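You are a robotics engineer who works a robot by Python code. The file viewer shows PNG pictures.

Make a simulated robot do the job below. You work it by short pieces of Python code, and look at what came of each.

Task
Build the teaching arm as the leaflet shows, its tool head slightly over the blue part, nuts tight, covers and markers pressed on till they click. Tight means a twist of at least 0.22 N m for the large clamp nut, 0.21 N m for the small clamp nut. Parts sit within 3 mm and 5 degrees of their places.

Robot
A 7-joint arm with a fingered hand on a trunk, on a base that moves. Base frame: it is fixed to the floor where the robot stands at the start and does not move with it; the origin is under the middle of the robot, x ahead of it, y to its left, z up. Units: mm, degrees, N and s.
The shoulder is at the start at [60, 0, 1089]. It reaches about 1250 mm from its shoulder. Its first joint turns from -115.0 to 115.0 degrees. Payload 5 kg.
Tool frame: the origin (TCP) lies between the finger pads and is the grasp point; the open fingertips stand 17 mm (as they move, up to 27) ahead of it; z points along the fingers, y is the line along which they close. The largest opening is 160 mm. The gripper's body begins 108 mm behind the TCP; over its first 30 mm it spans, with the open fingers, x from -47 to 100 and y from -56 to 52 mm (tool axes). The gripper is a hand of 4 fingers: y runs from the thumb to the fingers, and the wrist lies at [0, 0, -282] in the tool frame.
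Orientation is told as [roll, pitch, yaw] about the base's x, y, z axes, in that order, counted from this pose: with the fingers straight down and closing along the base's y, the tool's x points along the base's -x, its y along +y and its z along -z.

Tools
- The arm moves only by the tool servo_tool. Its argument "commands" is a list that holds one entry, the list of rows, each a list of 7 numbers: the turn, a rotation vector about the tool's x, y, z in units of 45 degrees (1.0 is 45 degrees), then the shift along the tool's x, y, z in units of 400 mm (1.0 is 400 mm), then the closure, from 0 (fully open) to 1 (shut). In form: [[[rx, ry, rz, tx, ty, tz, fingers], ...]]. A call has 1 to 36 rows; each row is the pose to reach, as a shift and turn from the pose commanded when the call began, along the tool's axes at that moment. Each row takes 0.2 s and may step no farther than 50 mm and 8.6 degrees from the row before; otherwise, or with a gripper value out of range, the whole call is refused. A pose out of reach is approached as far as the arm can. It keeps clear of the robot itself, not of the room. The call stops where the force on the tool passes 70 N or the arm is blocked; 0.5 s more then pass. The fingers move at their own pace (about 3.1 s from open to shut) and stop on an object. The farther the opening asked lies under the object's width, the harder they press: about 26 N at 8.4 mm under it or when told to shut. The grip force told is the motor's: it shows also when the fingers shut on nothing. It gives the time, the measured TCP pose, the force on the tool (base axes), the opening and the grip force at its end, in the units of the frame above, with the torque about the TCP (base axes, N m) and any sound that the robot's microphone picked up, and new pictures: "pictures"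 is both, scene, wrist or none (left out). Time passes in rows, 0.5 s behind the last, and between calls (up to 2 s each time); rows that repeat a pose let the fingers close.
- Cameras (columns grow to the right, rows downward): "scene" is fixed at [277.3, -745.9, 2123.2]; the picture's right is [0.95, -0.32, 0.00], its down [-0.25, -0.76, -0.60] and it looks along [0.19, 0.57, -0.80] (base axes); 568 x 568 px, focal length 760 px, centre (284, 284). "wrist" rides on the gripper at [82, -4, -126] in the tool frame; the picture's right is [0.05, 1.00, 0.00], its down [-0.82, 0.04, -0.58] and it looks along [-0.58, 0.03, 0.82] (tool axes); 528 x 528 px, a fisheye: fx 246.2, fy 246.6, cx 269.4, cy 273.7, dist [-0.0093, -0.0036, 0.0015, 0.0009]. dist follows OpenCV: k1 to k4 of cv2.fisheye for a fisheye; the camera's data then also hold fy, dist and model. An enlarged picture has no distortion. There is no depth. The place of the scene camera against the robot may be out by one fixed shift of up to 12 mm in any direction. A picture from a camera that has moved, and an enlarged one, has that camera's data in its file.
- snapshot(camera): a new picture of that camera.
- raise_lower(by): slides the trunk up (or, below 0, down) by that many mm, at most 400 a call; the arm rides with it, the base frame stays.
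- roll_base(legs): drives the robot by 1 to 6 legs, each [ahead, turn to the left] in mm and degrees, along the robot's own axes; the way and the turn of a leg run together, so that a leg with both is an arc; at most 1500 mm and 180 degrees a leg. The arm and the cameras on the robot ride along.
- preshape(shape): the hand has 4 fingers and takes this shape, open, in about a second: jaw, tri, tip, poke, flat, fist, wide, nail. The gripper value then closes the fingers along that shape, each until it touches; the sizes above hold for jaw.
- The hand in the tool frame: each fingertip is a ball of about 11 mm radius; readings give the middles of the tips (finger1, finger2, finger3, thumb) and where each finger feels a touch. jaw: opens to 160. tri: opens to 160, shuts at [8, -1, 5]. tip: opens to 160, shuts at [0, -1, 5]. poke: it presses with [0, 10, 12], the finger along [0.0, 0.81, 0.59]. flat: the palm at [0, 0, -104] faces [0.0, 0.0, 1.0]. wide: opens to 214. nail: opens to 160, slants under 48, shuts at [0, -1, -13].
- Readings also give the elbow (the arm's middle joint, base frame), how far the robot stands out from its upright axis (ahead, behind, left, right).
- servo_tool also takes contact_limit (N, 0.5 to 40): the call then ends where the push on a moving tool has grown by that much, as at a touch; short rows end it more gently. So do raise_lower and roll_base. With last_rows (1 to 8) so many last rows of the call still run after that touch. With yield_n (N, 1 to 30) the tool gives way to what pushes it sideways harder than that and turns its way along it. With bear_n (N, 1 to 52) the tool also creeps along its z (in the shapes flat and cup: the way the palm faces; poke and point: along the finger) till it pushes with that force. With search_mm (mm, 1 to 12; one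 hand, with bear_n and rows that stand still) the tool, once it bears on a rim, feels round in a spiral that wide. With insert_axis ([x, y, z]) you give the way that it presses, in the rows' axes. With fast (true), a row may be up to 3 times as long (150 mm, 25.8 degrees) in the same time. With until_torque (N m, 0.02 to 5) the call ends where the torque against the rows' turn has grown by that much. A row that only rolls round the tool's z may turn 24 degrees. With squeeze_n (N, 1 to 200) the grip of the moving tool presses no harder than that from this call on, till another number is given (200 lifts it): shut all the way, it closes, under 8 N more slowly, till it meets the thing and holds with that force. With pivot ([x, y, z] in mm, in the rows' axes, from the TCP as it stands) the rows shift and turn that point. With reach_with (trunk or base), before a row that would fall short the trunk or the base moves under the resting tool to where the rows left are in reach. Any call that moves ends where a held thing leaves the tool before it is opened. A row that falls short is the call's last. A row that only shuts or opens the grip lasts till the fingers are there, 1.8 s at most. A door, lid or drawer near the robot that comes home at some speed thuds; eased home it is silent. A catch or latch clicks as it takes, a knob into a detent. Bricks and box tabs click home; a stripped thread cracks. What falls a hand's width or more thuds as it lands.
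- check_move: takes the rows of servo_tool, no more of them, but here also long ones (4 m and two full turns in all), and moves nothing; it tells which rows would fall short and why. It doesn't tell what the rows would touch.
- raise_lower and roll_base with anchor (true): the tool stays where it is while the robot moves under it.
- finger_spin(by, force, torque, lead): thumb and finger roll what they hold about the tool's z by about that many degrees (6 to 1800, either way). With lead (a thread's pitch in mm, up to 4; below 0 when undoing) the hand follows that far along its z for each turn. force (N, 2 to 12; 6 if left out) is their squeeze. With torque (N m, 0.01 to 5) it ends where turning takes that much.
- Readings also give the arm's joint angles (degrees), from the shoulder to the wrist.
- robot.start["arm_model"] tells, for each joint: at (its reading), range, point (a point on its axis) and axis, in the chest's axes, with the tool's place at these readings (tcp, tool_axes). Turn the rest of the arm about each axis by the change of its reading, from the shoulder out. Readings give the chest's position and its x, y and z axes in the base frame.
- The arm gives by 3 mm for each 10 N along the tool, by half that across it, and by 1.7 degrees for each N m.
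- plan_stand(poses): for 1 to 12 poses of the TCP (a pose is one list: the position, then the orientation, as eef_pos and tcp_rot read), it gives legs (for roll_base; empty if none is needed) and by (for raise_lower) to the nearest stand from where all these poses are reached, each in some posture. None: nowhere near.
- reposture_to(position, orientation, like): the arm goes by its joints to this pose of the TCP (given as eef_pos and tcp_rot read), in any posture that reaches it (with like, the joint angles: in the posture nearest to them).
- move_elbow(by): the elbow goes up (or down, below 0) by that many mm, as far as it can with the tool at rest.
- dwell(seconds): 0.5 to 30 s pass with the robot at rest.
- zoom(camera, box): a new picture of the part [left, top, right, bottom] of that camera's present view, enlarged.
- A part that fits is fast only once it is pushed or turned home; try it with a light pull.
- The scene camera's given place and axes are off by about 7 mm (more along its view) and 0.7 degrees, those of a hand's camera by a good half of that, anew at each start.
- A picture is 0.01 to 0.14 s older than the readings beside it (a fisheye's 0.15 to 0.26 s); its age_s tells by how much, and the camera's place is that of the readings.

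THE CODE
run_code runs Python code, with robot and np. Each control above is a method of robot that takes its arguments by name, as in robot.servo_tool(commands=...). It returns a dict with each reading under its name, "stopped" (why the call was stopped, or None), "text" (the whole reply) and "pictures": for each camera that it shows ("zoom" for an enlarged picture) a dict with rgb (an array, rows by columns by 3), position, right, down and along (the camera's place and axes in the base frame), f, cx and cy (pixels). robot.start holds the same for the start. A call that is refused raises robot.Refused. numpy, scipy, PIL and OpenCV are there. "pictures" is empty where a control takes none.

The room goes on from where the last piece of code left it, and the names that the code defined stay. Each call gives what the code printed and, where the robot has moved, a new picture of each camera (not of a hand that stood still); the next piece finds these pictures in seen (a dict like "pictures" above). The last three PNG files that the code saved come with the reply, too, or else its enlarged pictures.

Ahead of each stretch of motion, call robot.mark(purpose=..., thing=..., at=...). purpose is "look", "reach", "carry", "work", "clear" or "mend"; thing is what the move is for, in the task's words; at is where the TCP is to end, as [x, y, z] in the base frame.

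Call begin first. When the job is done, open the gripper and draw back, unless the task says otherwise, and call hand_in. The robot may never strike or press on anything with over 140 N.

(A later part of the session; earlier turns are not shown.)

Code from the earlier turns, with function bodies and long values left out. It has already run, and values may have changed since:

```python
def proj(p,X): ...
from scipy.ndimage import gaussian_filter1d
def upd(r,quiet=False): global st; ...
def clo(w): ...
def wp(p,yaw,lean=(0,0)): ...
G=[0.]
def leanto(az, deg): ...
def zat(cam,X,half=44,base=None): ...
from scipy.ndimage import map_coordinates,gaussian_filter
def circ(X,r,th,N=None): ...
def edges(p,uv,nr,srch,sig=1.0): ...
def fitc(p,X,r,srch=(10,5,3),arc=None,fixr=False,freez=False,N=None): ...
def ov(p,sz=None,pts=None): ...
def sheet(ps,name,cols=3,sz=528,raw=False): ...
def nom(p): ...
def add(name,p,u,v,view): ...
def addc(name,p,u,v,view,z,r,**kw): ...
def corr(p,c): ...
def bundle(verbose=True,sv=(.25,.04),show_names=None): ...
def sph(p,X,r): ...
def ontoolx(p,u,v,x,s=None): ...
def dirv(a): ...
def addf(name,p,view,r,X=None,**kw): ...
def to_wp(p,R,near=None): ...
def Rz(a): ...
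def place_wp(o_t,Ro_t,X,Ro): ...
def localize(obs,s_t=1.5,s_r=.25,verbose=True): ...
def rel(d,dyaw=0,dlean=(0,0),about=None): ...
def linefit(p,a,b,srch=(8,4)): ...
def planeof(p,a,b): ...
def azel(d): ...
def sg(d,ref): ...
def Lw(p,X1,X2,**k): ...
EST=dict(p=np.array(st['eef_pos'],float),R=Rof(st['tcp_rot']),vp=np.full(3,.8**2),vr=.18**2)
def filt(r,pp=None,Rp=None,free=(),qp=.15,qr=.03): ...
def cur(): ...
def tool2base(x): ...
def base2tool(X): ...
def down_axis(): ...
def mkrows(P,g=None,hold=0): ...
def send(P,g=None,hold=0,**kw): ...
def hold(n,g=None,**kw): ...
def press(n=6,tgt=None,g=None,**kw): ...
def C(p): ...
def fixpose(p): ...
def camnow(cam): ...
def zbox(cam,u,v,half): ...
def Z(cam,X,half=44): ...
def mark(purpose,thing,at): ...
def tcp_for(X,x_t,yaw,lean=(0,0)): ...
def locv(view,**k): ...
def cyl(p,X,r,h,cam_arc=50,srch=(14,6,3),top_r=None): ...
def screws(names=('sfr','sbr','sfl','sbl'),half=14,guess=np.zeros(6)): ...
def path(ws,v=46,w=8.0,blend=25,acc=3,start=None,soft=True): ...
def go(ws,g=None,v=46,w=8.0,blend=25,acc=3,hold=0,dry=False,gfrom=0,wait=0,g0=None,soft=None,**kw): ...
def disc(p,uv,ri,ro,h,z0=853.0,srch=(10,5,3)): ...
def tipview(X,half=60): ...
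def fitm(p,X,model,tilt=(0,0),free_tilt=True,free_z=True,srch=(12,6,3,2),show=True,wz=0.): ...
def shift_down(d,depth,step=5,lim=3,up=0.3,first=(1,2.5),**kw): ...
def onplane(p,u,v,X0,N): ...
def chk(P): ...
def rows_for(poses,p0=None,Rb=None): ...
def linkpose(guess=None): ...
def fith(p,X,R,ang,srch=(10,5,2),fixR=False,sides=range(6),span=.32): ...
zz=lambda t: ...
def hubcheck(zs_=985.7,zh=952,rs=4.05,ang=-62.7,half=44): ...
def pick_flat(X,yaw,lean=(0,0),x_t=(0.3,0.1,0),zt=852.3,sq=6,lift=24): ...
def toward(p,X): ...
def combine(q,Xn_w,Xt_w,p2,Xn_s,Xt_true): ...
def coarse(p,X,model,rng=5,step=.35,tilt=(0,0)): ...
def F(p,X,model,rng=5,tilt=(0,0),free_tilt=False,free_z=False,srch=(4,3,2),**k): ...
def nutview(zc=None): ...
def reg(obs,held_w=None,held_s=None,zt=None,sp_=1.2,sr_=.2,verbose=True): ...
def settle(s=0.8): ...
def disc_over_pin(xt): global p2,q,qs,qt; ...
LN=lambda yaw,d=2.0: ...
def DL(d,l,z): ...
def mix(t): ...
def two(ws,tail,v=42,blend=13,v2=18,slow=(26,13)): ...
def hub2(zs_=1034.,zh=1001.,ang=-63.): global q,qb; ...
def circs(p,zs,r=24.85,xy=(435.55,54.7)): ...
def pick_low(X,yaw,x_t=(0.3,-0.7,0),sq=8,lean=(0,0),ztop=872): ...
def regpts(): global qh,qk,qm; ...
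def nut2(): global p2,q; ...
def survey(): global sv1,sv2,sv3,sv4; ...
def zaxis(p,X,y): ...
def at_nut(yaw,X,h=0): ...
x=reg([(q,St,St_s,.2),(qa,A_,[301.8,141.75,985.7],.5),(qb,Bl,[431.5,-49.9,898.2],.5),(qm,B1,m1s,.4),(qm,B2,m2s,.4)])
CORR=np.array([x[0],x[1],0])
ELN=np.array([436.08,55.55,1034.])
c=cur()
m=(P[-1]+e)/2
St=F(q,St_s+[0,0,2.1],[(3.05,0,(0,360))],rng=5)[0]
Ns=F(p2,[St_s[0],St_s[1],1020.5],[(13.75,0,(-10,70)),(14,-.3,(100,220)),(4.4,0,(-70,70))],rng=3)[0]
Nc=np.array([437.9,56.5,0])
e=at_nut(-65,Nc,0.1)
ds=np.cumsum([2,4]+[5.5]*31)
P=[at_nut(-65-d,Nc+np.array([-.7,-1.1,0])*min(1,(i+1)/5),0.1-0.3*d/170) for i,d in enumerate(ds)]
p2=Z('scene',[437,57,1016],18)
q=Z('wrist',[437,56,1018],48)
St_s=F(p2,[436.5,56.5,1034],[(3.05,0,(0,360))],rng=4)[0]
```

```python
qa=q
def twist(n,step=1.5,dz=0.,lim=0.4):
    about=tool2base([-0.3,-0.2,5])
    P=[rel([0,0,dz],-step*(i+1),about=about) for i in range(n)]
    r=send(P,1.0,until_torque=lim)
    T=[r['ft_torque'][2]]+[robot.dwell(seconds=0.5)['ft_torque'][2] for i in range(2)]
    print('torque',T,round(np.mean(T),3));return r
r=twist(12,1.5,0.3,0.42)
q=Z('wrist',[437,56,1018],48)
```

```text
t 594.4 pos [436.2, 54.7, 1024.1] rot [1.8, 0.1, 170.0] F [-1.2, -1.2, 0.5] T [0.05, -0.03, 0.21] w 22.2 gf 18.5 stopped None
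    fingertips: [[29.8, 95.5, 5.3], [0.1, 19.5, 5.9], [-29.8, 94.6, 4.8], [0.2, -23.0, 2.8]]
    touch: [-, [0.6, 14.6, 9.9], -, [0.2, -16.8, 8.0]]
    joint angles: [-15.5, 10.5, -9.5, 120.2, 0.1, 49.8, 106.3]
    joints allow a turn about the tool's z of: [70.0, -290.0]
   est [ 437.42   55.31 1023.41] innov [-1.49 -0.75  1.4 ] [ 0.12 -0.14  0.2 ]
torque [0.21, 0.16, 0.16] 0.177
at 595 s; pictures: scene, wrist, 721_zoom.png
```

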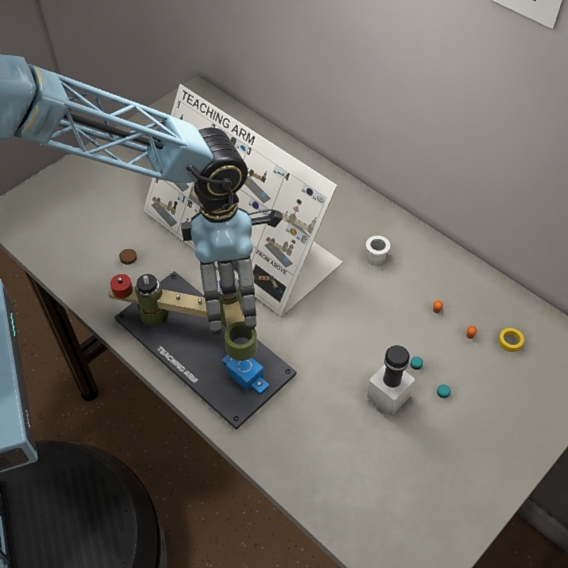

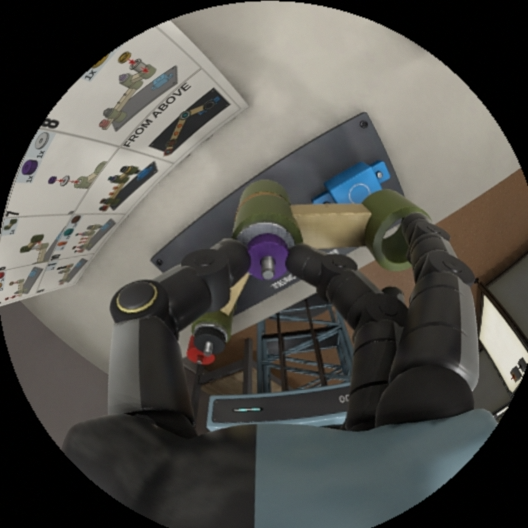

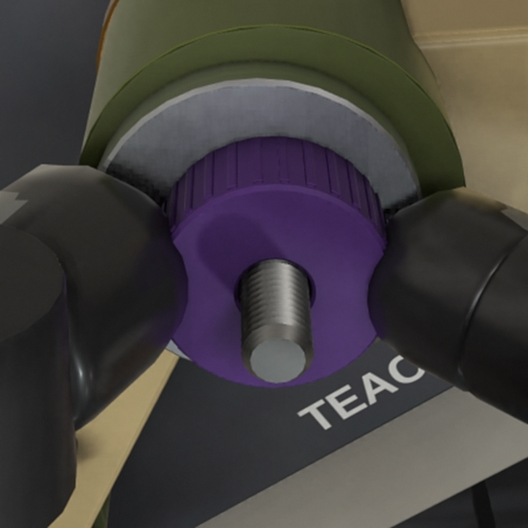

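```python
qb=q
St=F(q,[437.5,55.5,1036.1],[(3.05,0,(0,360))],rng=4)[0]
a=rel([0,0,0.7],3,about=tool2base([-0.3,-0.2,5]))
r=send([cur(),a,a],[clo(29),clo(29),1.0],squeeze_n=18)
r=hold(1,1.0)
q=Z('wrist',[437,56,1018],48)
```

```text
fit [ 436.7    55.13 1036.1 ] tilt [0. 0.] q 0.93 tool [ -0.68   0.73 -12.67]
t 597.6 pos [436.9, 55.0, 1023.5] rot [1.8, 0.1, 172.6] F [0.1, -0.2, -0.3] T [-0.03, 0.03, -0.02] w 22.2 gf 18.3 stopped None
    fingertips: [[29.3, 112.2, -5.1], [0.1, 19.5, 5.9], [-30.8, 112.3, -4.9], [0.2, -23.0, 2.8]]
    touch: [-, [1.4, 14.0, 9.6], -, [0.3, -15.3, 4.9]]
    joint angles: [-15.3, 10.5, -9.2, 120.2, -0.2, 49.9, 104.1]
    joints allow a turn about the tool's z of: [70.0, -340.0]
   est [ 437.33   55.27 1023.9 ] innov [-0.53 -0.33 -0.61] [ 0.11 -0.11 -0.23]
t 598.1 pos [436.9, 55.0, 1023.5] rot [1.9, 0.1, 172.6] F [-0.4, -0.1, -0.4] T [-0.11, 0.02, -0.02] w 22.2 gf 17.9 stopped None
    mean force: [0.33, 0.39, -0.2]
    fingertips: [[30.1, 98.4, 2.8], [0.1, 19.5, 5.9], [-29.5, 97.9, 3.0], [0.2, -23.0, 2.8]]
    touch: [-, [1.5, 14.5, 8.7], -, [-0.4, -15.1, 5.0]]
    joint angles: [-15.3, 10.5, -9.2, 120.2, -0.2, 49.9, 104.1]
    joints allow a turn about the tool's z of: [70.0, -340.0]
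at 598 s; pictures: scene, wrist, 725_zoom.png
```

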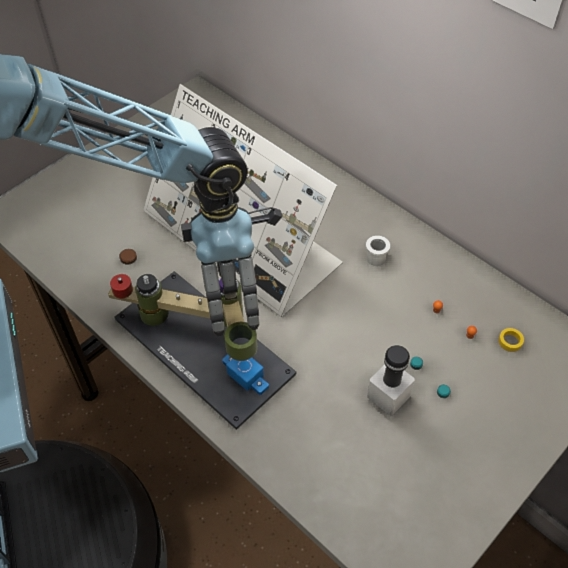

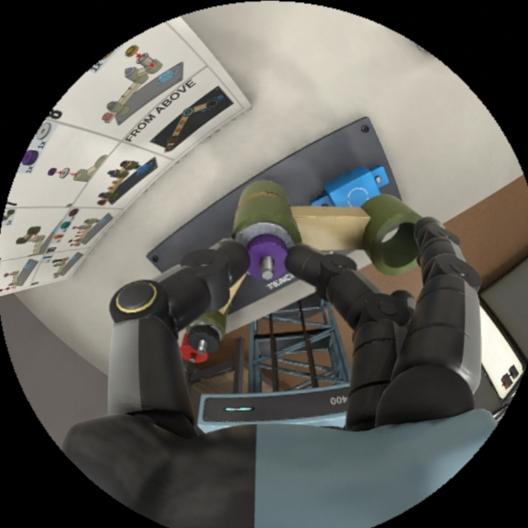

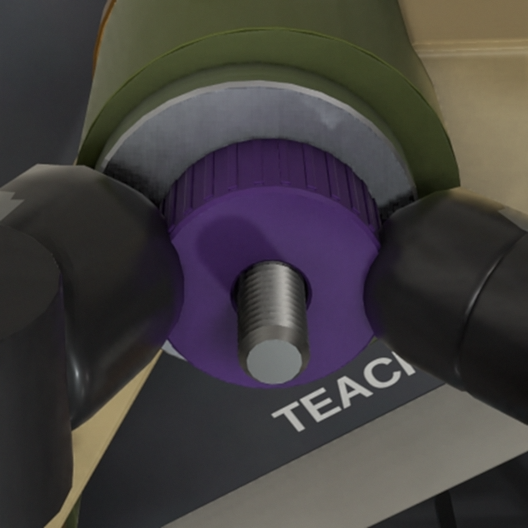

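```python
qb=q
r=twist(16,1.5,0.0,0.42)
q=Z('wrist',[437,56,1018],48)
sheet([qb,q],'z1.png',2,sz=700,raw=True)
```

```text
t 601.6 pos [436.7, 55.2, 1023.0] rot [2.1, -0.2, 149.5] F [-1.2, -0.9, 0.5] T [-0.01, -0.01, 0.16] w 22.4 gf 18.3 stopped None
    fingertips: [[29.9, 95.1, 4.9], [0.1, 19.5, 5.9], [-30.1, 95.1, 5.7], [0.2, -23.0, 2.8]]
    touch: [-, [-0.2, 12.6, 6.3], -, [-0.5, -14.0, 5.2]]
    joint angles: [-17.7, 11.1, -12.1, 119.5, 0.9, 51.0, 126.1]
    joints allow a turn about the tool's z of: [50.0, -310.0]
   est [ 437.18   55.17 1023.65] innov [-0.58  0.04 -0.9 ] [-0.06  0.29  0.71]
torque [0.16, 0.2, 0.15] 0.17
at 603 s; pictures: scene, wrist, z1.png
```

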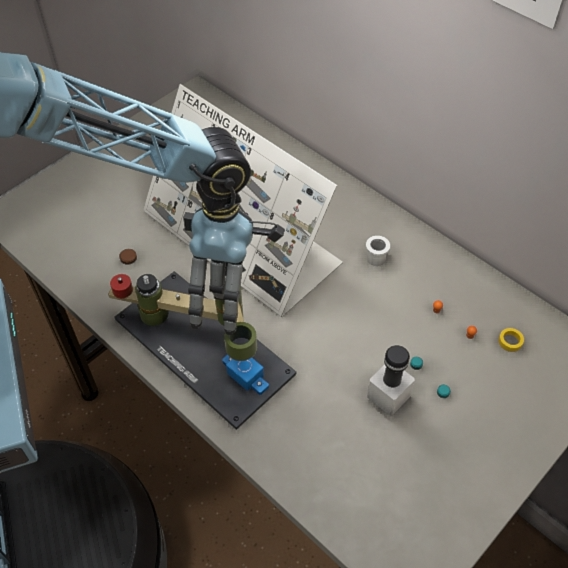

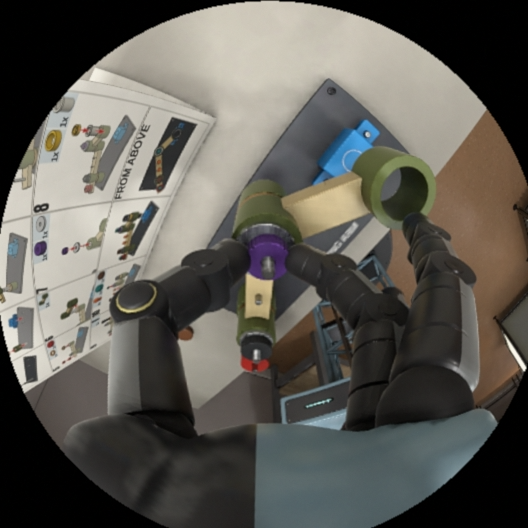

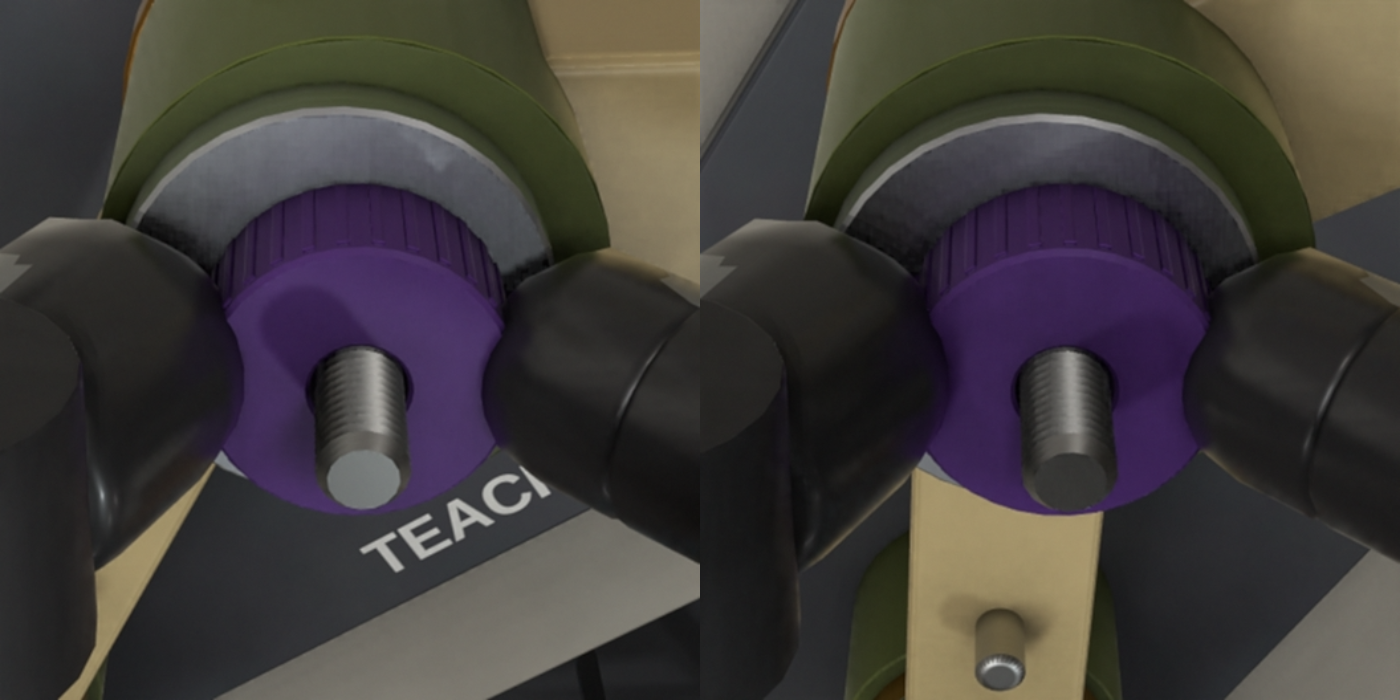

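```python
def ribs(p):
    N=F(p,tool2base([-0.5,0.5,2]),[(13.75,0,(-50,50)),(14.0,-.3,(140,220)),(4.6,0,(-100,100))],rng=2,free_z=True)[0]
    az=np.degrees(np.arctan2(*(p['position']-N)[[1,0]]));th=np.arange(-50,50,.25)
    im=p['rgb'].astype(float).sum(2);S=[]
    for dz in np.arange(2.5,10,.5):
        uv=proj(p,N+np.c_[14.15*np.cos(np.radians(az+th)),14.15*np.sin(np.radians(az+th)),np.full(len(th),-dz)])
        S.append(map_coordinates(im,[uv[:,1]-.5,uv[:,0]-.5],order=1))
    s=np.mean(S,0);s=s-gaussian_filter1d(s,16);return s,az
from scipy.ndimage import map_coordinates
def lag(a,b):
    L=np.arange(-32,33);cc=[np.dot(a[40:-40],np.roll(b,-l)[40:-40])/np.linalg.norm(a[40:-40])/np.linalg.norm(np.roll(b,-l)[40:-40]) for l in L];return L[np.argmax(cc)]*.25,round(max(cc),2)
sa_,aza=ribs(q)
r=twist(4,1.25,0.0,0.3)
q2=Z('wrist',[437,56,1018],48);sb_,azb=ribs(q2)
print('hand turned',azb-aza,'nut against hand',lag(sa_,sb_))
sheet([q,q2],'z1.png',2,sz=700,raw=True)
```

```text
fit [ 436.84   54.87 1023.8 ] tilt [0. 0.] q 0.98 tool [-0.13  0.43 -0.14]
t 603.7 pos [436.6, 54.7, 1023.2] rot [2.0, -0.2, 144.6] F [0.1, -0.7, 1.2] T [-0.1, -0.02, 0.21] w 22.2 gf 17.8 stopped None
    fingertips: [[29.9, 95.1, 4.9], [0.1, 19.5, 5.9], [-30.1, 95.1, 5.7], [0.2, -23.0, 2.8]]
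    touch: [-, [-2.2, 13.8, 9.7], -, [0.5, -14.0, 4.3]]
    joint angles: [-18.0, 11.1, -12.7, 119.5, 1.5, 51.1, 130.3]
    joints allow a turn about the tool's z of: [40.0, -360.0]
   est [ 437.06   55.07 1023.54] innov [-0.56 -0.44 -0.45] [0.05 0.19 0.69]
torque [0.21, 0.25, 0.22] 0.227
  fit [ 436.59   55.   1023.59] tilt [0. 0.] q 0.96 tool [-0.34  0.34 -0.04]
hand turned -4.950301316197578 nut against hand (np.float64(-0.25), np.float64(0.99))
at 605 s; pictures: scene, wrist, z1.png
```

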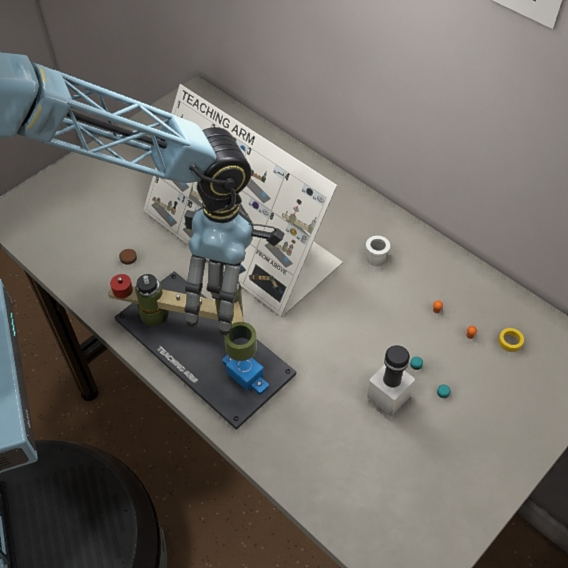

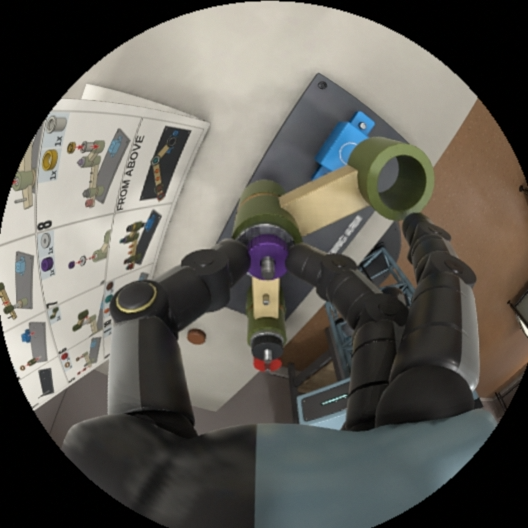

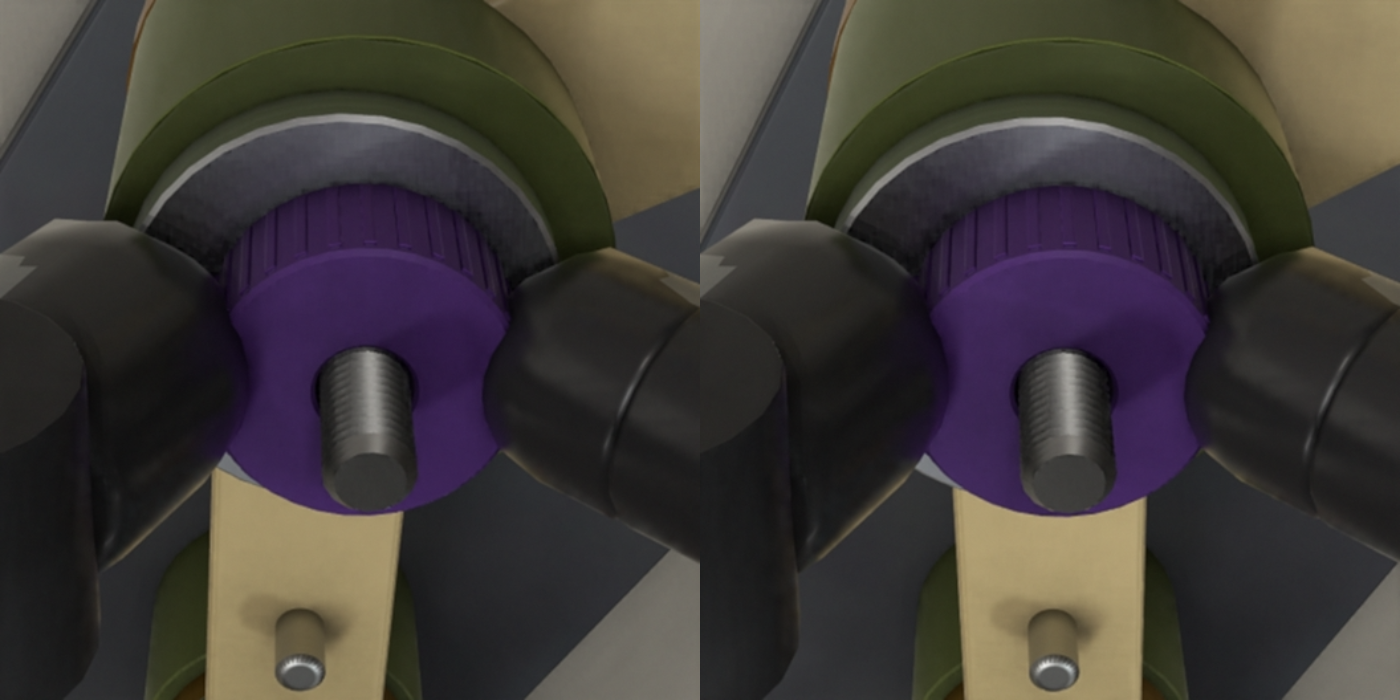

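```python
sa_,aza=sb_,azb
r=twist(10,1.5,0.0,0.25)
q2=Z('wrist',[437,56,1018],48);sb_,azb=ribs(q2)
print('hand turned',azb-aza,'nut against hand',lag(sa_,sb_))
```

```text
t 607.1 pos [434.8, 56.1, 1023.9] rot [2.0, -0.2, 129.5] F [-1.2, -0.9, 0.1] T [-0.14, 0.07, 0.29] w 21.6 gf 18.1 stopped None
    fingertips: [[29.9, 95.1, 4.9], [0.1, 19.5, 5.9], [-30.1, 95.1, 5.7], [-0.1, -24.6, 3.0]]
    touch: [-, [-1.2, 15.9, 12.4], -, [1.8, -15.0, 4.4]]
    joint angles: [-19.6, 11.2, -14.6, 119.4, 2.3, 51.5, 144.6]
    joints allow a turn about the tool's z of: [30.0, -330.0]
   est [ 436.62   55.2  1023.62] innov [-2.2   1.08  0.36] [0.08 0.14 0.48]
torque [0.29, 0.23, 0.29] 0.27
  fit [ 437.32   54.67 1023.21] tilt [0. 0.] q 0.93 tool [ 0.85 -0.21  0.4 ]
hand turned -15.22171977360194 nut against hand (np.float64(-6.0), np.float64(0.93))
at 608 s; pictures: scene, wrist, 740_zoom.png
```

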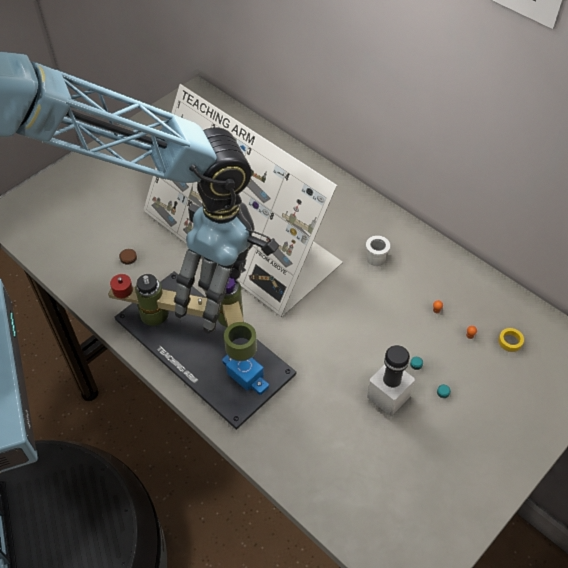

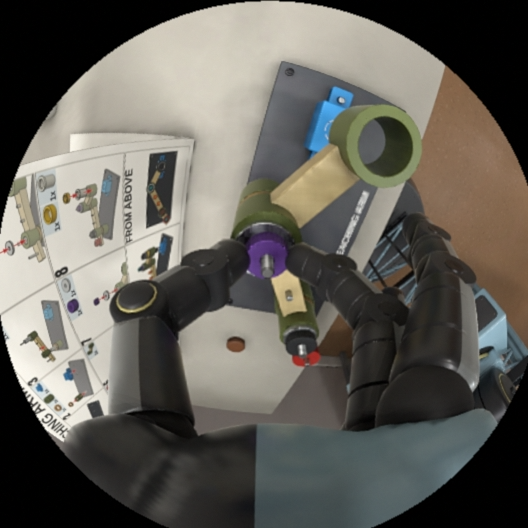

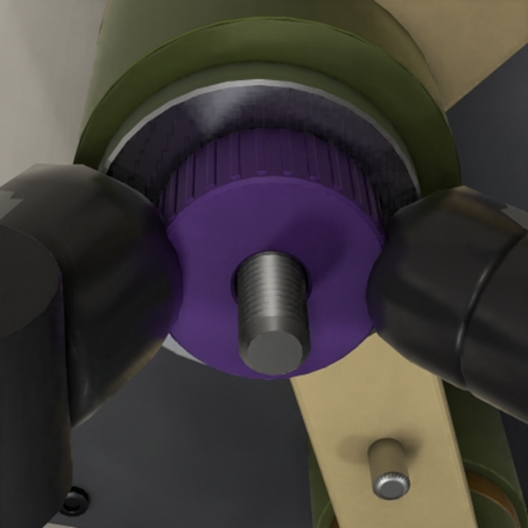

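```python
r=hold(2,1.0,squeeze_n=27)
q2=Z('wrist',[437,56,1018],48);sa_,aza=ribs(q2)
r=twist(8,1.25,0.0,0.2)
q2=Z('wrist',[437,56,1018],48);sb_,azb=ribs(q2)
print('hand turned',azb-aza,'nut against hand',lag(sa_,sb_))
```

```text
t 608.6 pos [434.9, 56.3, 1023.9] rot [2.2, -0.2, 129.5] F [-1.1, -1.5, 0.2] T [-0.16, 0.12, 0.23] w 21.5 gf 26.1 stopped None
    mean force: [-2.0, -0.8, 0.44]
    fingertips: [[29.9, 95.1, 4.9], [0.1, 19.5, 5.9], [-30.1, 95.1, 5.7], [0.2, -22.3, 3.8]]
    touch: [-, [-0.9, 18.1, 14.5], -, [0.9, -14.7, 5.4]]
    joint angles: [-19.7, 11.3, -14.6, 119.4, 2.3, 51.6, 144.7]
    joints allow a turn about the tool's z of: [30.0, -330.0]
  fit [ 437.29   54.76 1023.11] tilt [0. 0.] q 0.95 tool [ 0.77 -0.25  0.5 ]
t 610.9 pos [436.8, 56.5, 1024.5] rot [1.7, -0.4, 119.3] F [-2.3, 1.7, 0.4] T [0.04, -0.01, 0.27] w 20.2 gf 25.7 stopped None
    fingertips: [[29.9, 95.1, 4.9], [0.0, 16.0, 3.3], [-30.1, 95.1, 5.7], [-0.4, -20.3, 2.4]]
    touch: [-, [-1.1, 12.5, 5.1], -, [-1.2, -16.4, 6.6]]
    joint angles: [-20.5, 11.3, -15.9, 119.3, 3.4, 51.6, 153.6]
    joints allow a turn about the tool's z of: [20.0, -340.0]
   est [ 436.61   55.4  1023.79] innov [0.22 1.32 0.88] [ 0.41 -0.06  0.21]
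torque [0.27, 0.19, 0.2] 0.22
  fit [ 436.86   55.43 1023.02] tilt [0. 0.] q 0.91 tool [ 0.1  -0.25  0.77]
hand turned -10.065046710380493 nut against hand (np.float64(2.25), np.float64(0.97))
at 612 s; pictures: scene, wrist, 743_zoom.png, 747_zoom.png
```

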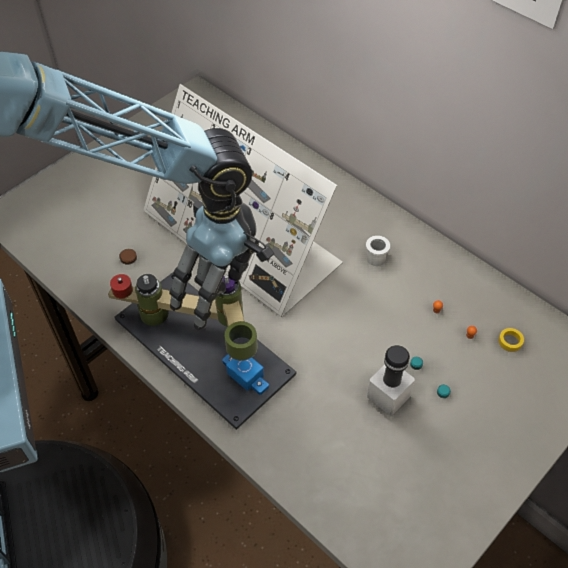

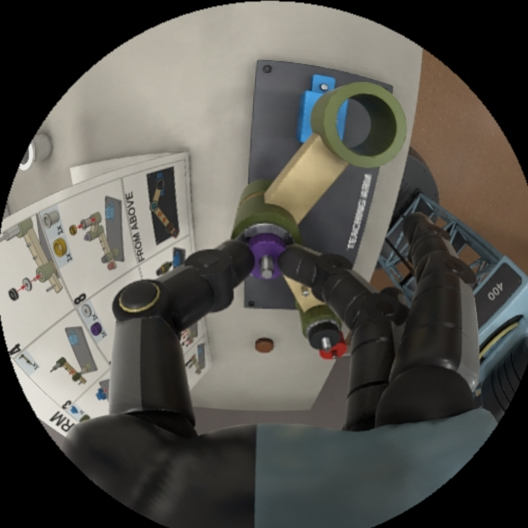

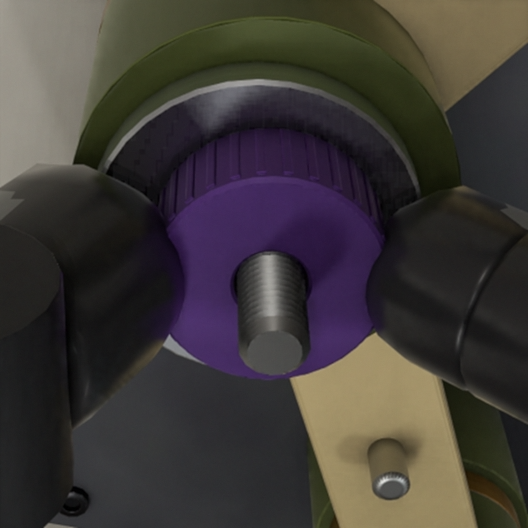

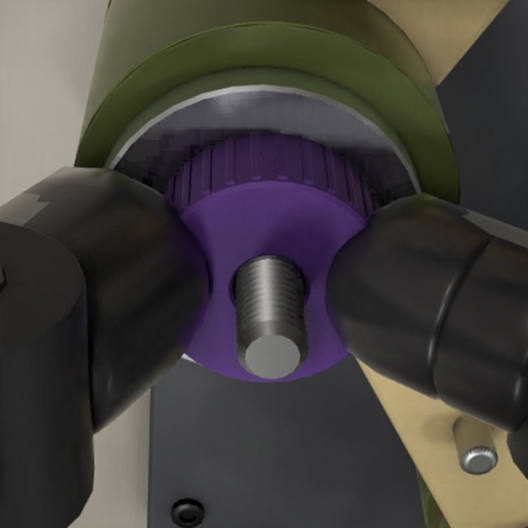

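```python
c=cur()
mark('mend','small clamp nut',[437,56,1014])
r=hold(1,clo(38),squeeze_n=18)
P=[np.r_[c[:3],c[3]+d,c[4:]] for d in np.cumsum([10,18,22,22,22,22,22,22,12,5])]
e=tcp_for([436.9,55.6,1026],(0.3,-0.3,-2),-60,leanto(-150,2.0));m=(P[-1]+e)/2;P+= [m,e]
r=send(P,clo(38))
r=robot.preshape(shape='nail');upd(r,True);G[0]=0
r=hold(2,clo(32));filt(r,EST['p'],EST['R'])
q=Z('wrist',[437,56,1018],48);p2=Z('scene',[437,56,1016],18)
St_s=F(p2,[436.5,56,1034],[(3.05,0,(0,360))],rng=4)[0]
St=F(q,St_s+[0,0,2.1],[(3.05,0,(0,360))],rng=5)[0]
Hw=F(q,[St[0],St[1],1004.1],[(24.8,0,(-90,90))],rng=4)[0]
Ns=F(p2,[St_s[0],St_s[1],1020.0],[(13.75,0,(-10,70)),(14,-.3,(100,220)),(4.4,0,(-70,70))],rng=3)[0];print('nut',zaxis(p2,Ns,St_s[1]))
sheet([q,p2],'z1.png',2)
```

```text
t 613.7 pos [437.7, 56.1, 1023.4] rot [1.8, -0.4, 119.0] F [1.2, -0.1, -0.4] T [0.0, 0.02, 0.0] w 38.2 gf 0.1 stopped None
    mean force: [-0.82, 0.01, 0.43]
    fingertips: [[30.5, 124.9, -15.1], [-0.5, 30.0, 6.4], [-29.6, 123.4, -13.1], [0.0, -30.9, 5.0]]
    joint angles: [-20.5, 11.5, -15.9, 119.2, 3.4, 51.6, 154.0]
    joints allow a turn about the tool's z of: [20.0, -340.0]
t 616.8 pos [438.6, 54.4, 1025.1] rot [2.0, 0.1, -60.1] F [0.9, 0.5, -0.3] T [0.02, -0.02, -0.03] w 38.1 gf 0.1 stopped None
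    fingertips: [[30.5, 124.9, -15.1], [-0.5, 30.0, 6.4], [-30.0, 126.0, -15.0], [0.0, -30.9, 5.0]]
    joint angles: [0.6, 9.4, 6.6, 121.4, -0.3, 47.5, -23.5]
    joints allow a turn about the tool's z of: [200.0, -150.0]
   est [ 437.58   55.33 1024.22] innov [ 1.23 -1.13  1.09] [ 0.09  0.05 -0.1 ]
t 620.7 pos [438.9, 54.5, 1025.1] rot [2.0, 0.1, -60.2] F [-0.2, -0.1, -0.7] T [0.01, 0.0, 0.02] w 32.6 gf 0.0 stopped None
    mean force: [0.01, 0.01, 0.23]
    fingertips: [[30.7, 121.5, -11.3], [-0.1, 26.2, -12.1], [-29.8, 123.8, -13.8], [0.8, -30.1, -13.0]]
    joint angles: [0.6, 9.4, 6.6, 121.3, -0.3, 47.6, -23.4]
    joints allow a turn about the tool's z of: [200.0, -150.0]
   est [ 437.81   55.19 1024.38] innov [ 1.32 -0.83  0.88] [ 0.07  0.04 -0.18]
  fit [ 436.96   57.06 1034.  ] tilt [0. 0.] q 1.0 tool [ 2.05  0.53 -9.6 ]
  fit [ 436.7   56.6 1036.1] tilt [0. 0.] q 1.0 tool [  1.78   0.15 -11.72]
  fit [ 436.44   56.87 1004.1 ] tilt [0. 0.] q 0.94 tool [ 2.13 -1.06 20.26]
  fit [ 437.06   57.02 1020.  ] tilt [0. 0.] q 0.98 tool [1.96 0.11 4.39]
nut 1019.9470531573234
at 621 s; pictures: scene, wrist, z1.png
```

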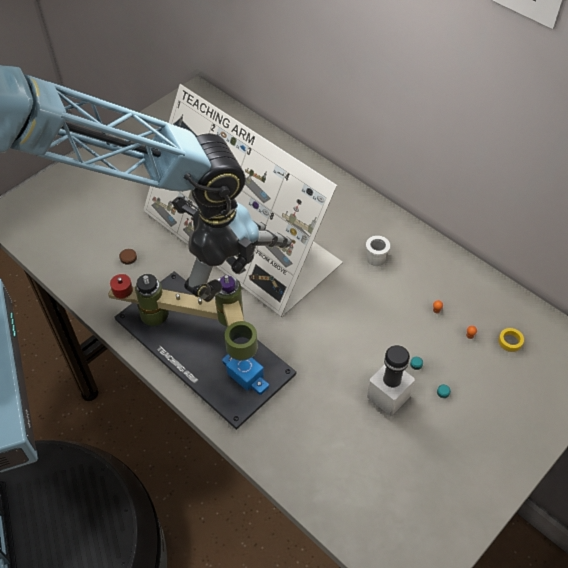

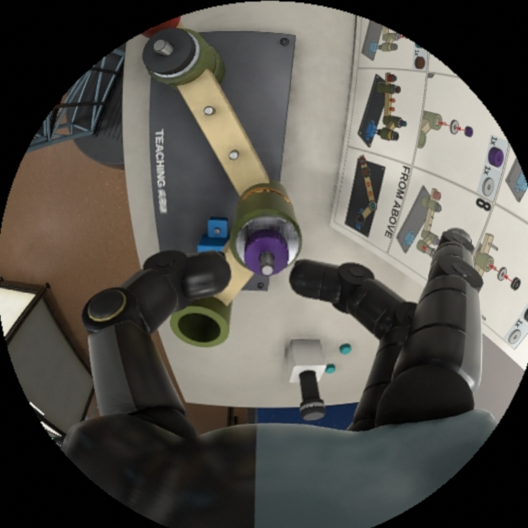

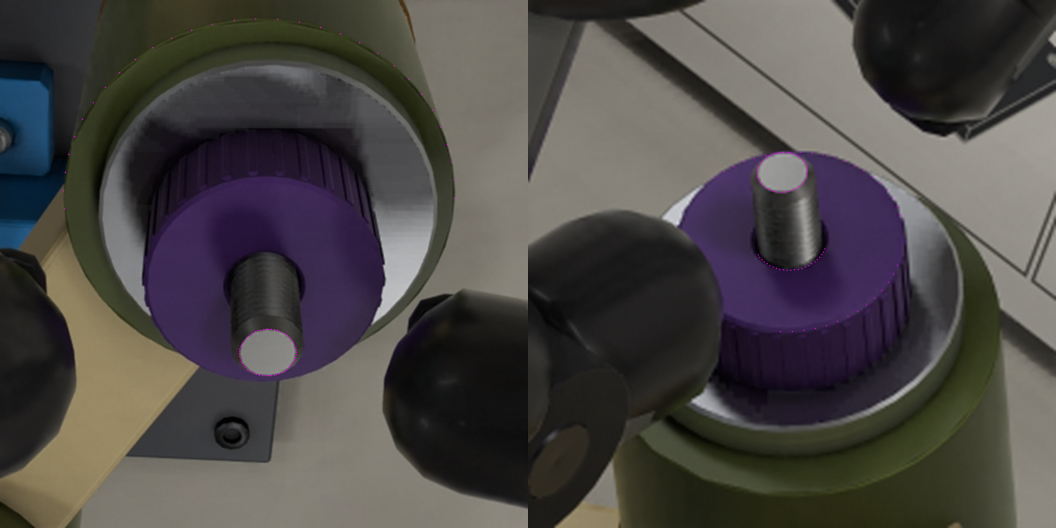

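```python
e=tcp_for([436.85,56.5,1016.0],(0.3,-0.3,-2),-60,leanto(-150,2.0))
mark('work','small clamp nut',e)
r=send([e+[0,0,z,0,0,0] for z in (8,4,1,0)],clo(32),contact_limit=3)
r=hold(2,1.0,squeeze_n=22)
q2=Z('wrist',[437,56,1018],48)
def ribs(p,z=-6):
    N=F(p,tool2base([0,0,z]),[(13.75,0,(-50,50)),(14.0,-.3,(150,210)),(4.6,0,(-100,100))],rng=3,free_z=True)[0]
    az=np.degrees(np.arctan2(*(p['position']-N)[[1,0]]));th=np.arange(-50,50,.25)
    im=p['rgb'].astype(float).sum(2);S=[]
    for dz in np.arange(2.5,10,.5):
        uv=proj(p,N+np.c_[14.15*np.cos(np.radians(az+th)),14.15*np.sin(np.radians(az+th)),np.full(len(th),-dz)])
        S.append(map_coordinates(im,[uv[:,1]-.5,uv[:,0]-.5],order=1))
    s=np.mean(S,0);s=s-gaussian_filter1d(s,16);return s,az
sa_,aza=ribs(q2)
```

```text
t 621.8 pos [439.1, 56.9, 1013.6] rot [1.9, 0.1, -60.1] F [-0.5, -0.2, 0.4] T [-0.01, 0.02, -0.01] w 32.6 gf 0.0 stopped None
    fingertips: [[30.0, 121.8, -13.1], [-0.1, 26.2, -12.1], [-29.8, 123.8, -13.8], [0.1, -29.6, -13.9]]
    joint angles: [0.5, 10.2, 6.6, 121.9, -0.4, 46.1, -23.1]
    joints allow a turn about the tool's z of: [200.0, -210.0]
   est [ 437.63   56.51 1013.94] innov [ 1.78  0.47 -0.41] [ 0.04  0.14 -0.1 ]
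t 623.3 pos [437.2, 56.7, 1015.2] rot [2.1, 0.1, -60.2] F [1.4, 0.3, 2.7] T [0.01, 0.03, 0.03] w 19.3 gf 4.5 stopped None
    mean force: [0.3, -0.05, 0.91]
    fingertips: [[29.9, 116.7, -8.1], [-0.3, 19.5, -11.4], [-30.6, 118.2, -8.5], [0.2, -23.9, -14.3]]
    touch: [-, [-0.8, 12.3, -5.4], -, [3.2, -14.5, -4.3]]
    joint angles: [0.5, 10.2, 6.6, 121.9, -0.4, 46.2, -23.2]
    joints allow a turn about the tool's z of: [200.0, -210.0]
  fit [ 436.64   56.57 1021.67] tilt [0. 0.] q 0.75 tool [ 0.55 -0.56 -7.76]
at 623 s; pictures: scene, wrist, 758_zoom.png
```

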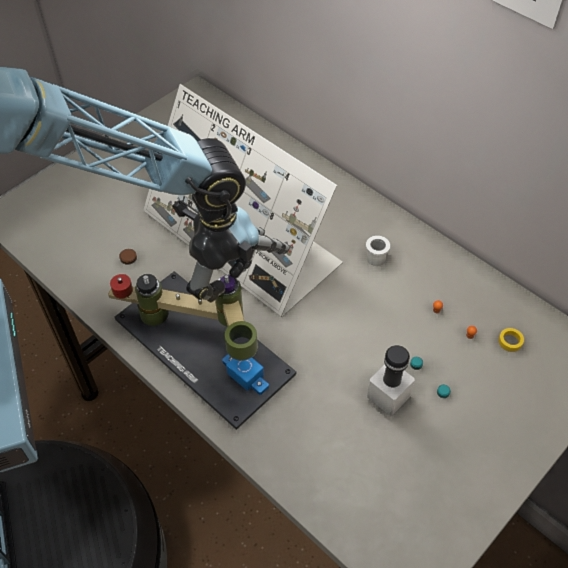

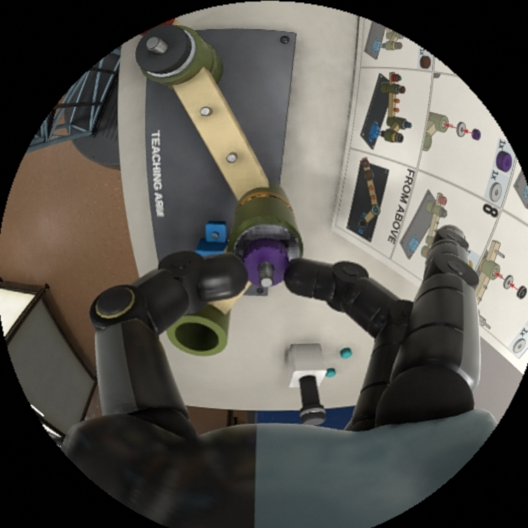

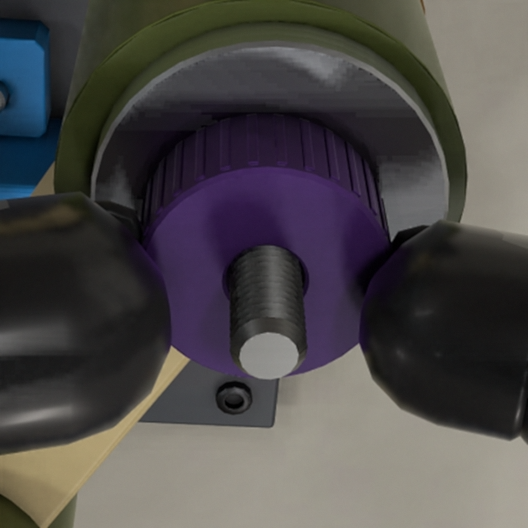

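```python
r=hold(4,1.0,squeeze_n=22)
q2=Z('wrist',[437,56,1018],48);sa_,aza=ribs(q2)
```

```text
t 624.3 pos [437.2, 56.7, 1015.2] rot [2.1, 0.1, -60.2] F [1.6, 0.4, 2.0] T [0.01, -0.02, 0.03] w 19.3 gf 4.7 stopped None
    mean force: [1.25, 0.59, 2.15]
    fingertips: [[30.4, 115.9, -8.3], [-0.3, 19.5, -11.4], [-30.3, 116.5, -8.1], [0.2, -23.9, -14.3]]
    touch: [-, [-1.0, 12.0, -4.1], -, [2.6, -15.3, -4.0]]
    joint angles: [0.5, 10.2, 6.6, 121.9, -0.4, 46.2, -23.2]
    joints allow a turn about the tool's z of: [200.0, -210.0]
  fit [ 437.18   55.78 1020.31] tilt [0. 0.] q 0.79 tool [-0.4  -0.52 -6.39]
at 624 s; pictures: scene, wrist, 761_zoom.png
```

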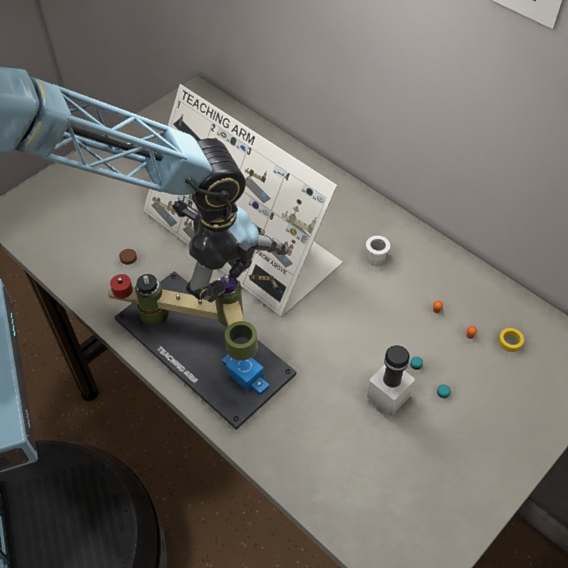

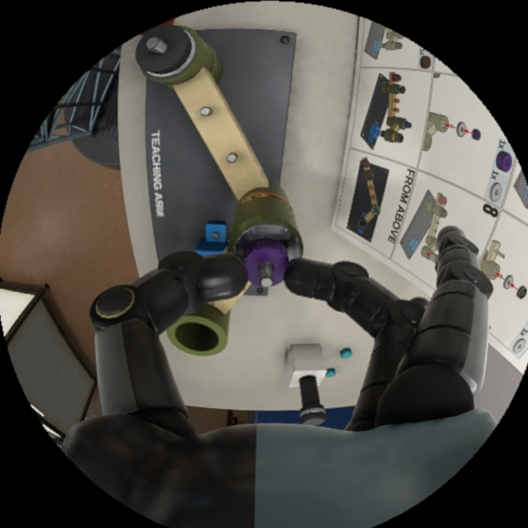

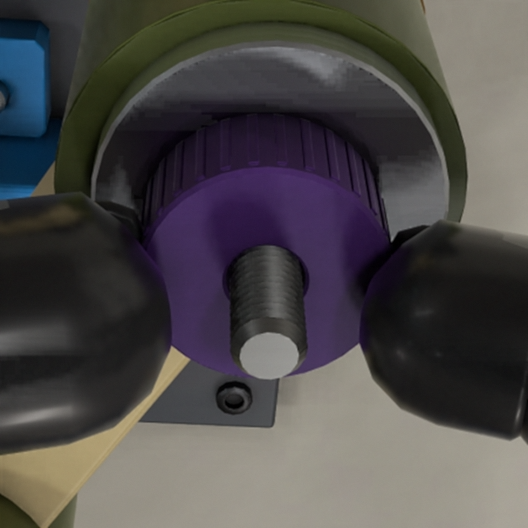

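```python
a=rel([0,0,1.9])
r=send([cur(),a,a,a],[clo(26),clo(26),1.0,1.0],squeeze_n=22)
r=hold(2,1.0)
q2=Z('wrist',[437,56,1018],48);sa_,aza=ribs(q2,-5)
```

```text
t 626.9 pos [438.0, 57.1, 1016.0] rot [2.0, 0.1, -60.1] F [1.0, 1.8, 1.6] T [-0.04, 0.05, 0.07] w 17.3 gf 22.0 stopped None
    mean force: [0.48, 0.18, 0.86]
    fingertips: [[29.5, 105.4, -0.4], [0.2, 19.9, -11.1], [-29.3, 106.7, -1.2], [0.1, -23.0, -14.1]]
    touch: [-, [-3.3, 13.4, -1.8], -, [3.1, -14.5, -2.3]]
    joint angles: [0.4, 10.0, 6.7, 121.9, -0.4, 46.4, -23.2]
    joints allow a turn about the tool's z of: [200.0, -210.0]
   est [ 437.69   56.61 1015.87] innov [0.37 0.59 0.16] [ 0.08  0.03 -0.08]
t 627.5 pos [438.0, 57.1, 1016.0] rot [2.0, 0.1, -60.1] F [2.2, 0.1, 1.1] T [-0.02, 0.01, 0.06] w 17.3 gf 22.3 stopped None
    mean force: [0.89, 0.9, 1.54]
    fingertips: [[29.7, 96.6, 3.8], [0.2, 19.9, -11.1], [-29.9, 101.1, 1.4], [0.1, -23.0, -14.1]]
    touch: [-, [-2.9, 12.4, -2.0], -, [3.1, -13.6, -2.5]]
    joint angles: [0.4, 10.0, 6.7, 121.9, -0.4, 46.4, -23.2]
    joints allow a turn about the tool's z of: [200.0, -210.0]
  fit [ 436.95   57.24 1023.54] tilt [0. 0.] q 0.8 tool [ 0.92 -0.06 -7.68]
at 628 s; pictures: scene, wrist, 765_zoom.png
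```

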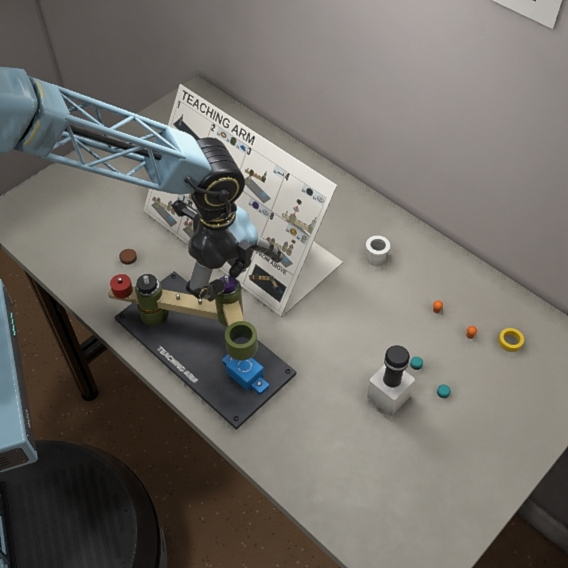

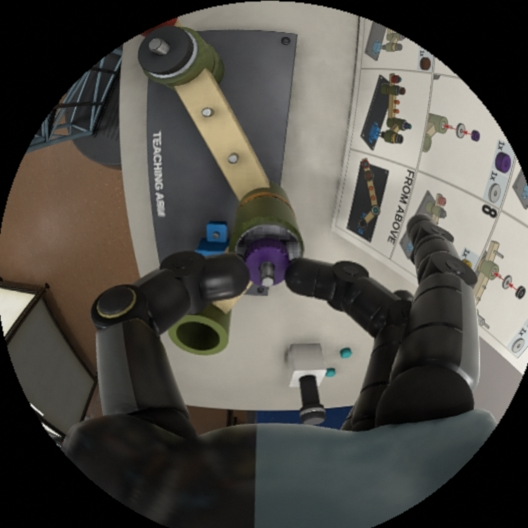

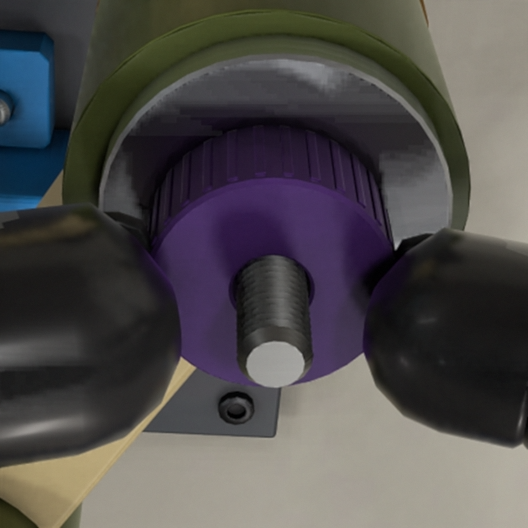

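```python
def twist(n,step=1.5,dz=0.,lim=0.4,pt=(0.3,-0.3,-2),d=(0,0)):
    about=tool2base(pt)
    P=[rel([d[0]*min(1,(i+1)/4),d[1]*min(1,(i+1)/4),dz],-step*(i+1),about=about) for i in range(n)]
    r=send(P,1.0,until_torque=lim)
    T=[r['ft_torque'][2]]+[robot.dwell(seconds=0.5)['ft_torque'][2] for i in range(2)]
    print('torque',T,round(np.mean(T),3));return r
r=twist(16,1.5,0,0.38,d=(-.5,-.8))
q2=Z('wrist',[437,56,1018],48);sb_,azb=ribs(q2,-5)
print('hand turned',azb-aza,'nut against hand',lag(sa_,sb_))
```

```text
t 631.8 pos [438.2, 57.4, 1017.5] rot [1.8, 0.1, -83.9] F [0.1, -0.7, 3.0] T [-0.03, 0.02, 0.1] w 16.7 gf 21.4 stopped None
    fingertips: [[30.9, 95.7, 4.2], [0.2, 19.9, -11.1], [-29.9, 101.1, 1.4], [-0.2, -23.2, -13.5]]
    touch: [-, [3.6, 12.5, -1.4], -, [-1.5, -15.7, -2.2]]
    joint angles: [-2.6, 9.8, 3.7, 122.0, -0.8, 46.3, 0.9]
    joints allow a turn about the tool's z of: [180.0, -180.0]
   est [ 437.3    55.93 1016.15] innov [1.08 1.78 1.63] [0.05 0.19 0.13]
torque [0.1, 0.13, 0.09] 0.107
  fit [ 437.13   57.18 1023.2 ] tilt [0. 0.] q 0.9 tool [ 1.27  0.2  -7.04]
hand turned -23.802886921628428 nut against hand (np.float64(-1.5), np.float64(0.94))
at 633 s; pictures: scene, wrist, 770_zoom.png
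```

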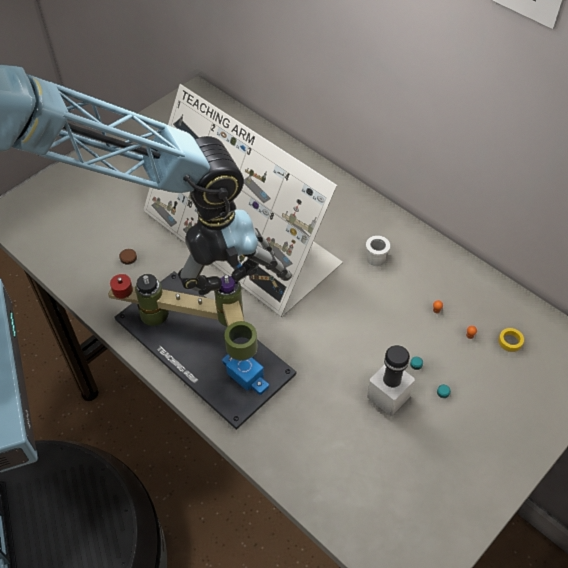

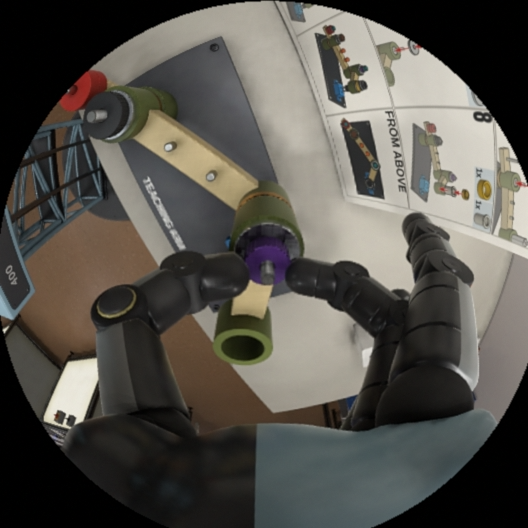

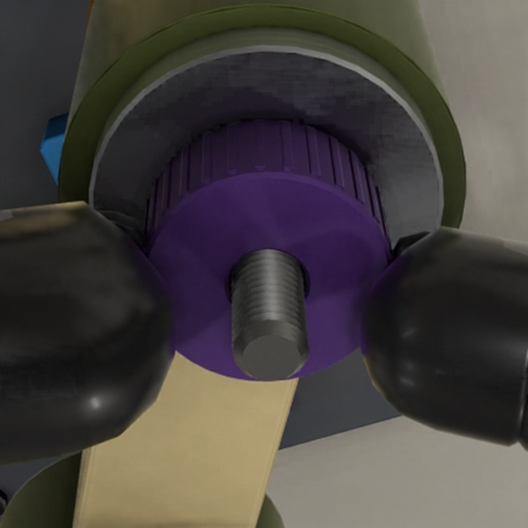

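```python
def spec(s):
    th=np.arange(-50,50,.25);ns=np.arange(16,44);a=[np.sum(s*np.hanning(len(s))*np.exp(-1j*np.radians(th)*n)) for n in ns]
    return ns,np.array(a)
for s in (sa_,sb_):
    ns,a=spec(s);i=np.abs(a).argmax();print(ns[i],np.round(np.abs(a)/np.abs(a).max(),1))
import matplotlib
```

```text
28 [0.  0.  0.1 0.1 0.2 0.2 0.1 0.  0.2 0.5 0.8 1.  1.  0.8 0.6 0.2 0.3 0.5 0.7 0.7 0.5 0.4 0.3 0.2 0.1 0.1 0.  0. ]
28 [0.  0.1 0.1 0.1 0.1 0.1 0.2 0.1 0.3 0.5 0.8 1.  1.  0.9 0.7 0.6 0.7 0.7 0.7 0.5 0.3 0.2 0.1 0.1 0.1 0.  0.1 0.2]
Traceback (most recent call last):
  File "code188", line 6, in <module>
    import matplotlib
ModuleNotFoundError: No module named 'matplotlib'
at 633 s; pictures: none, as the robot has not moved
```

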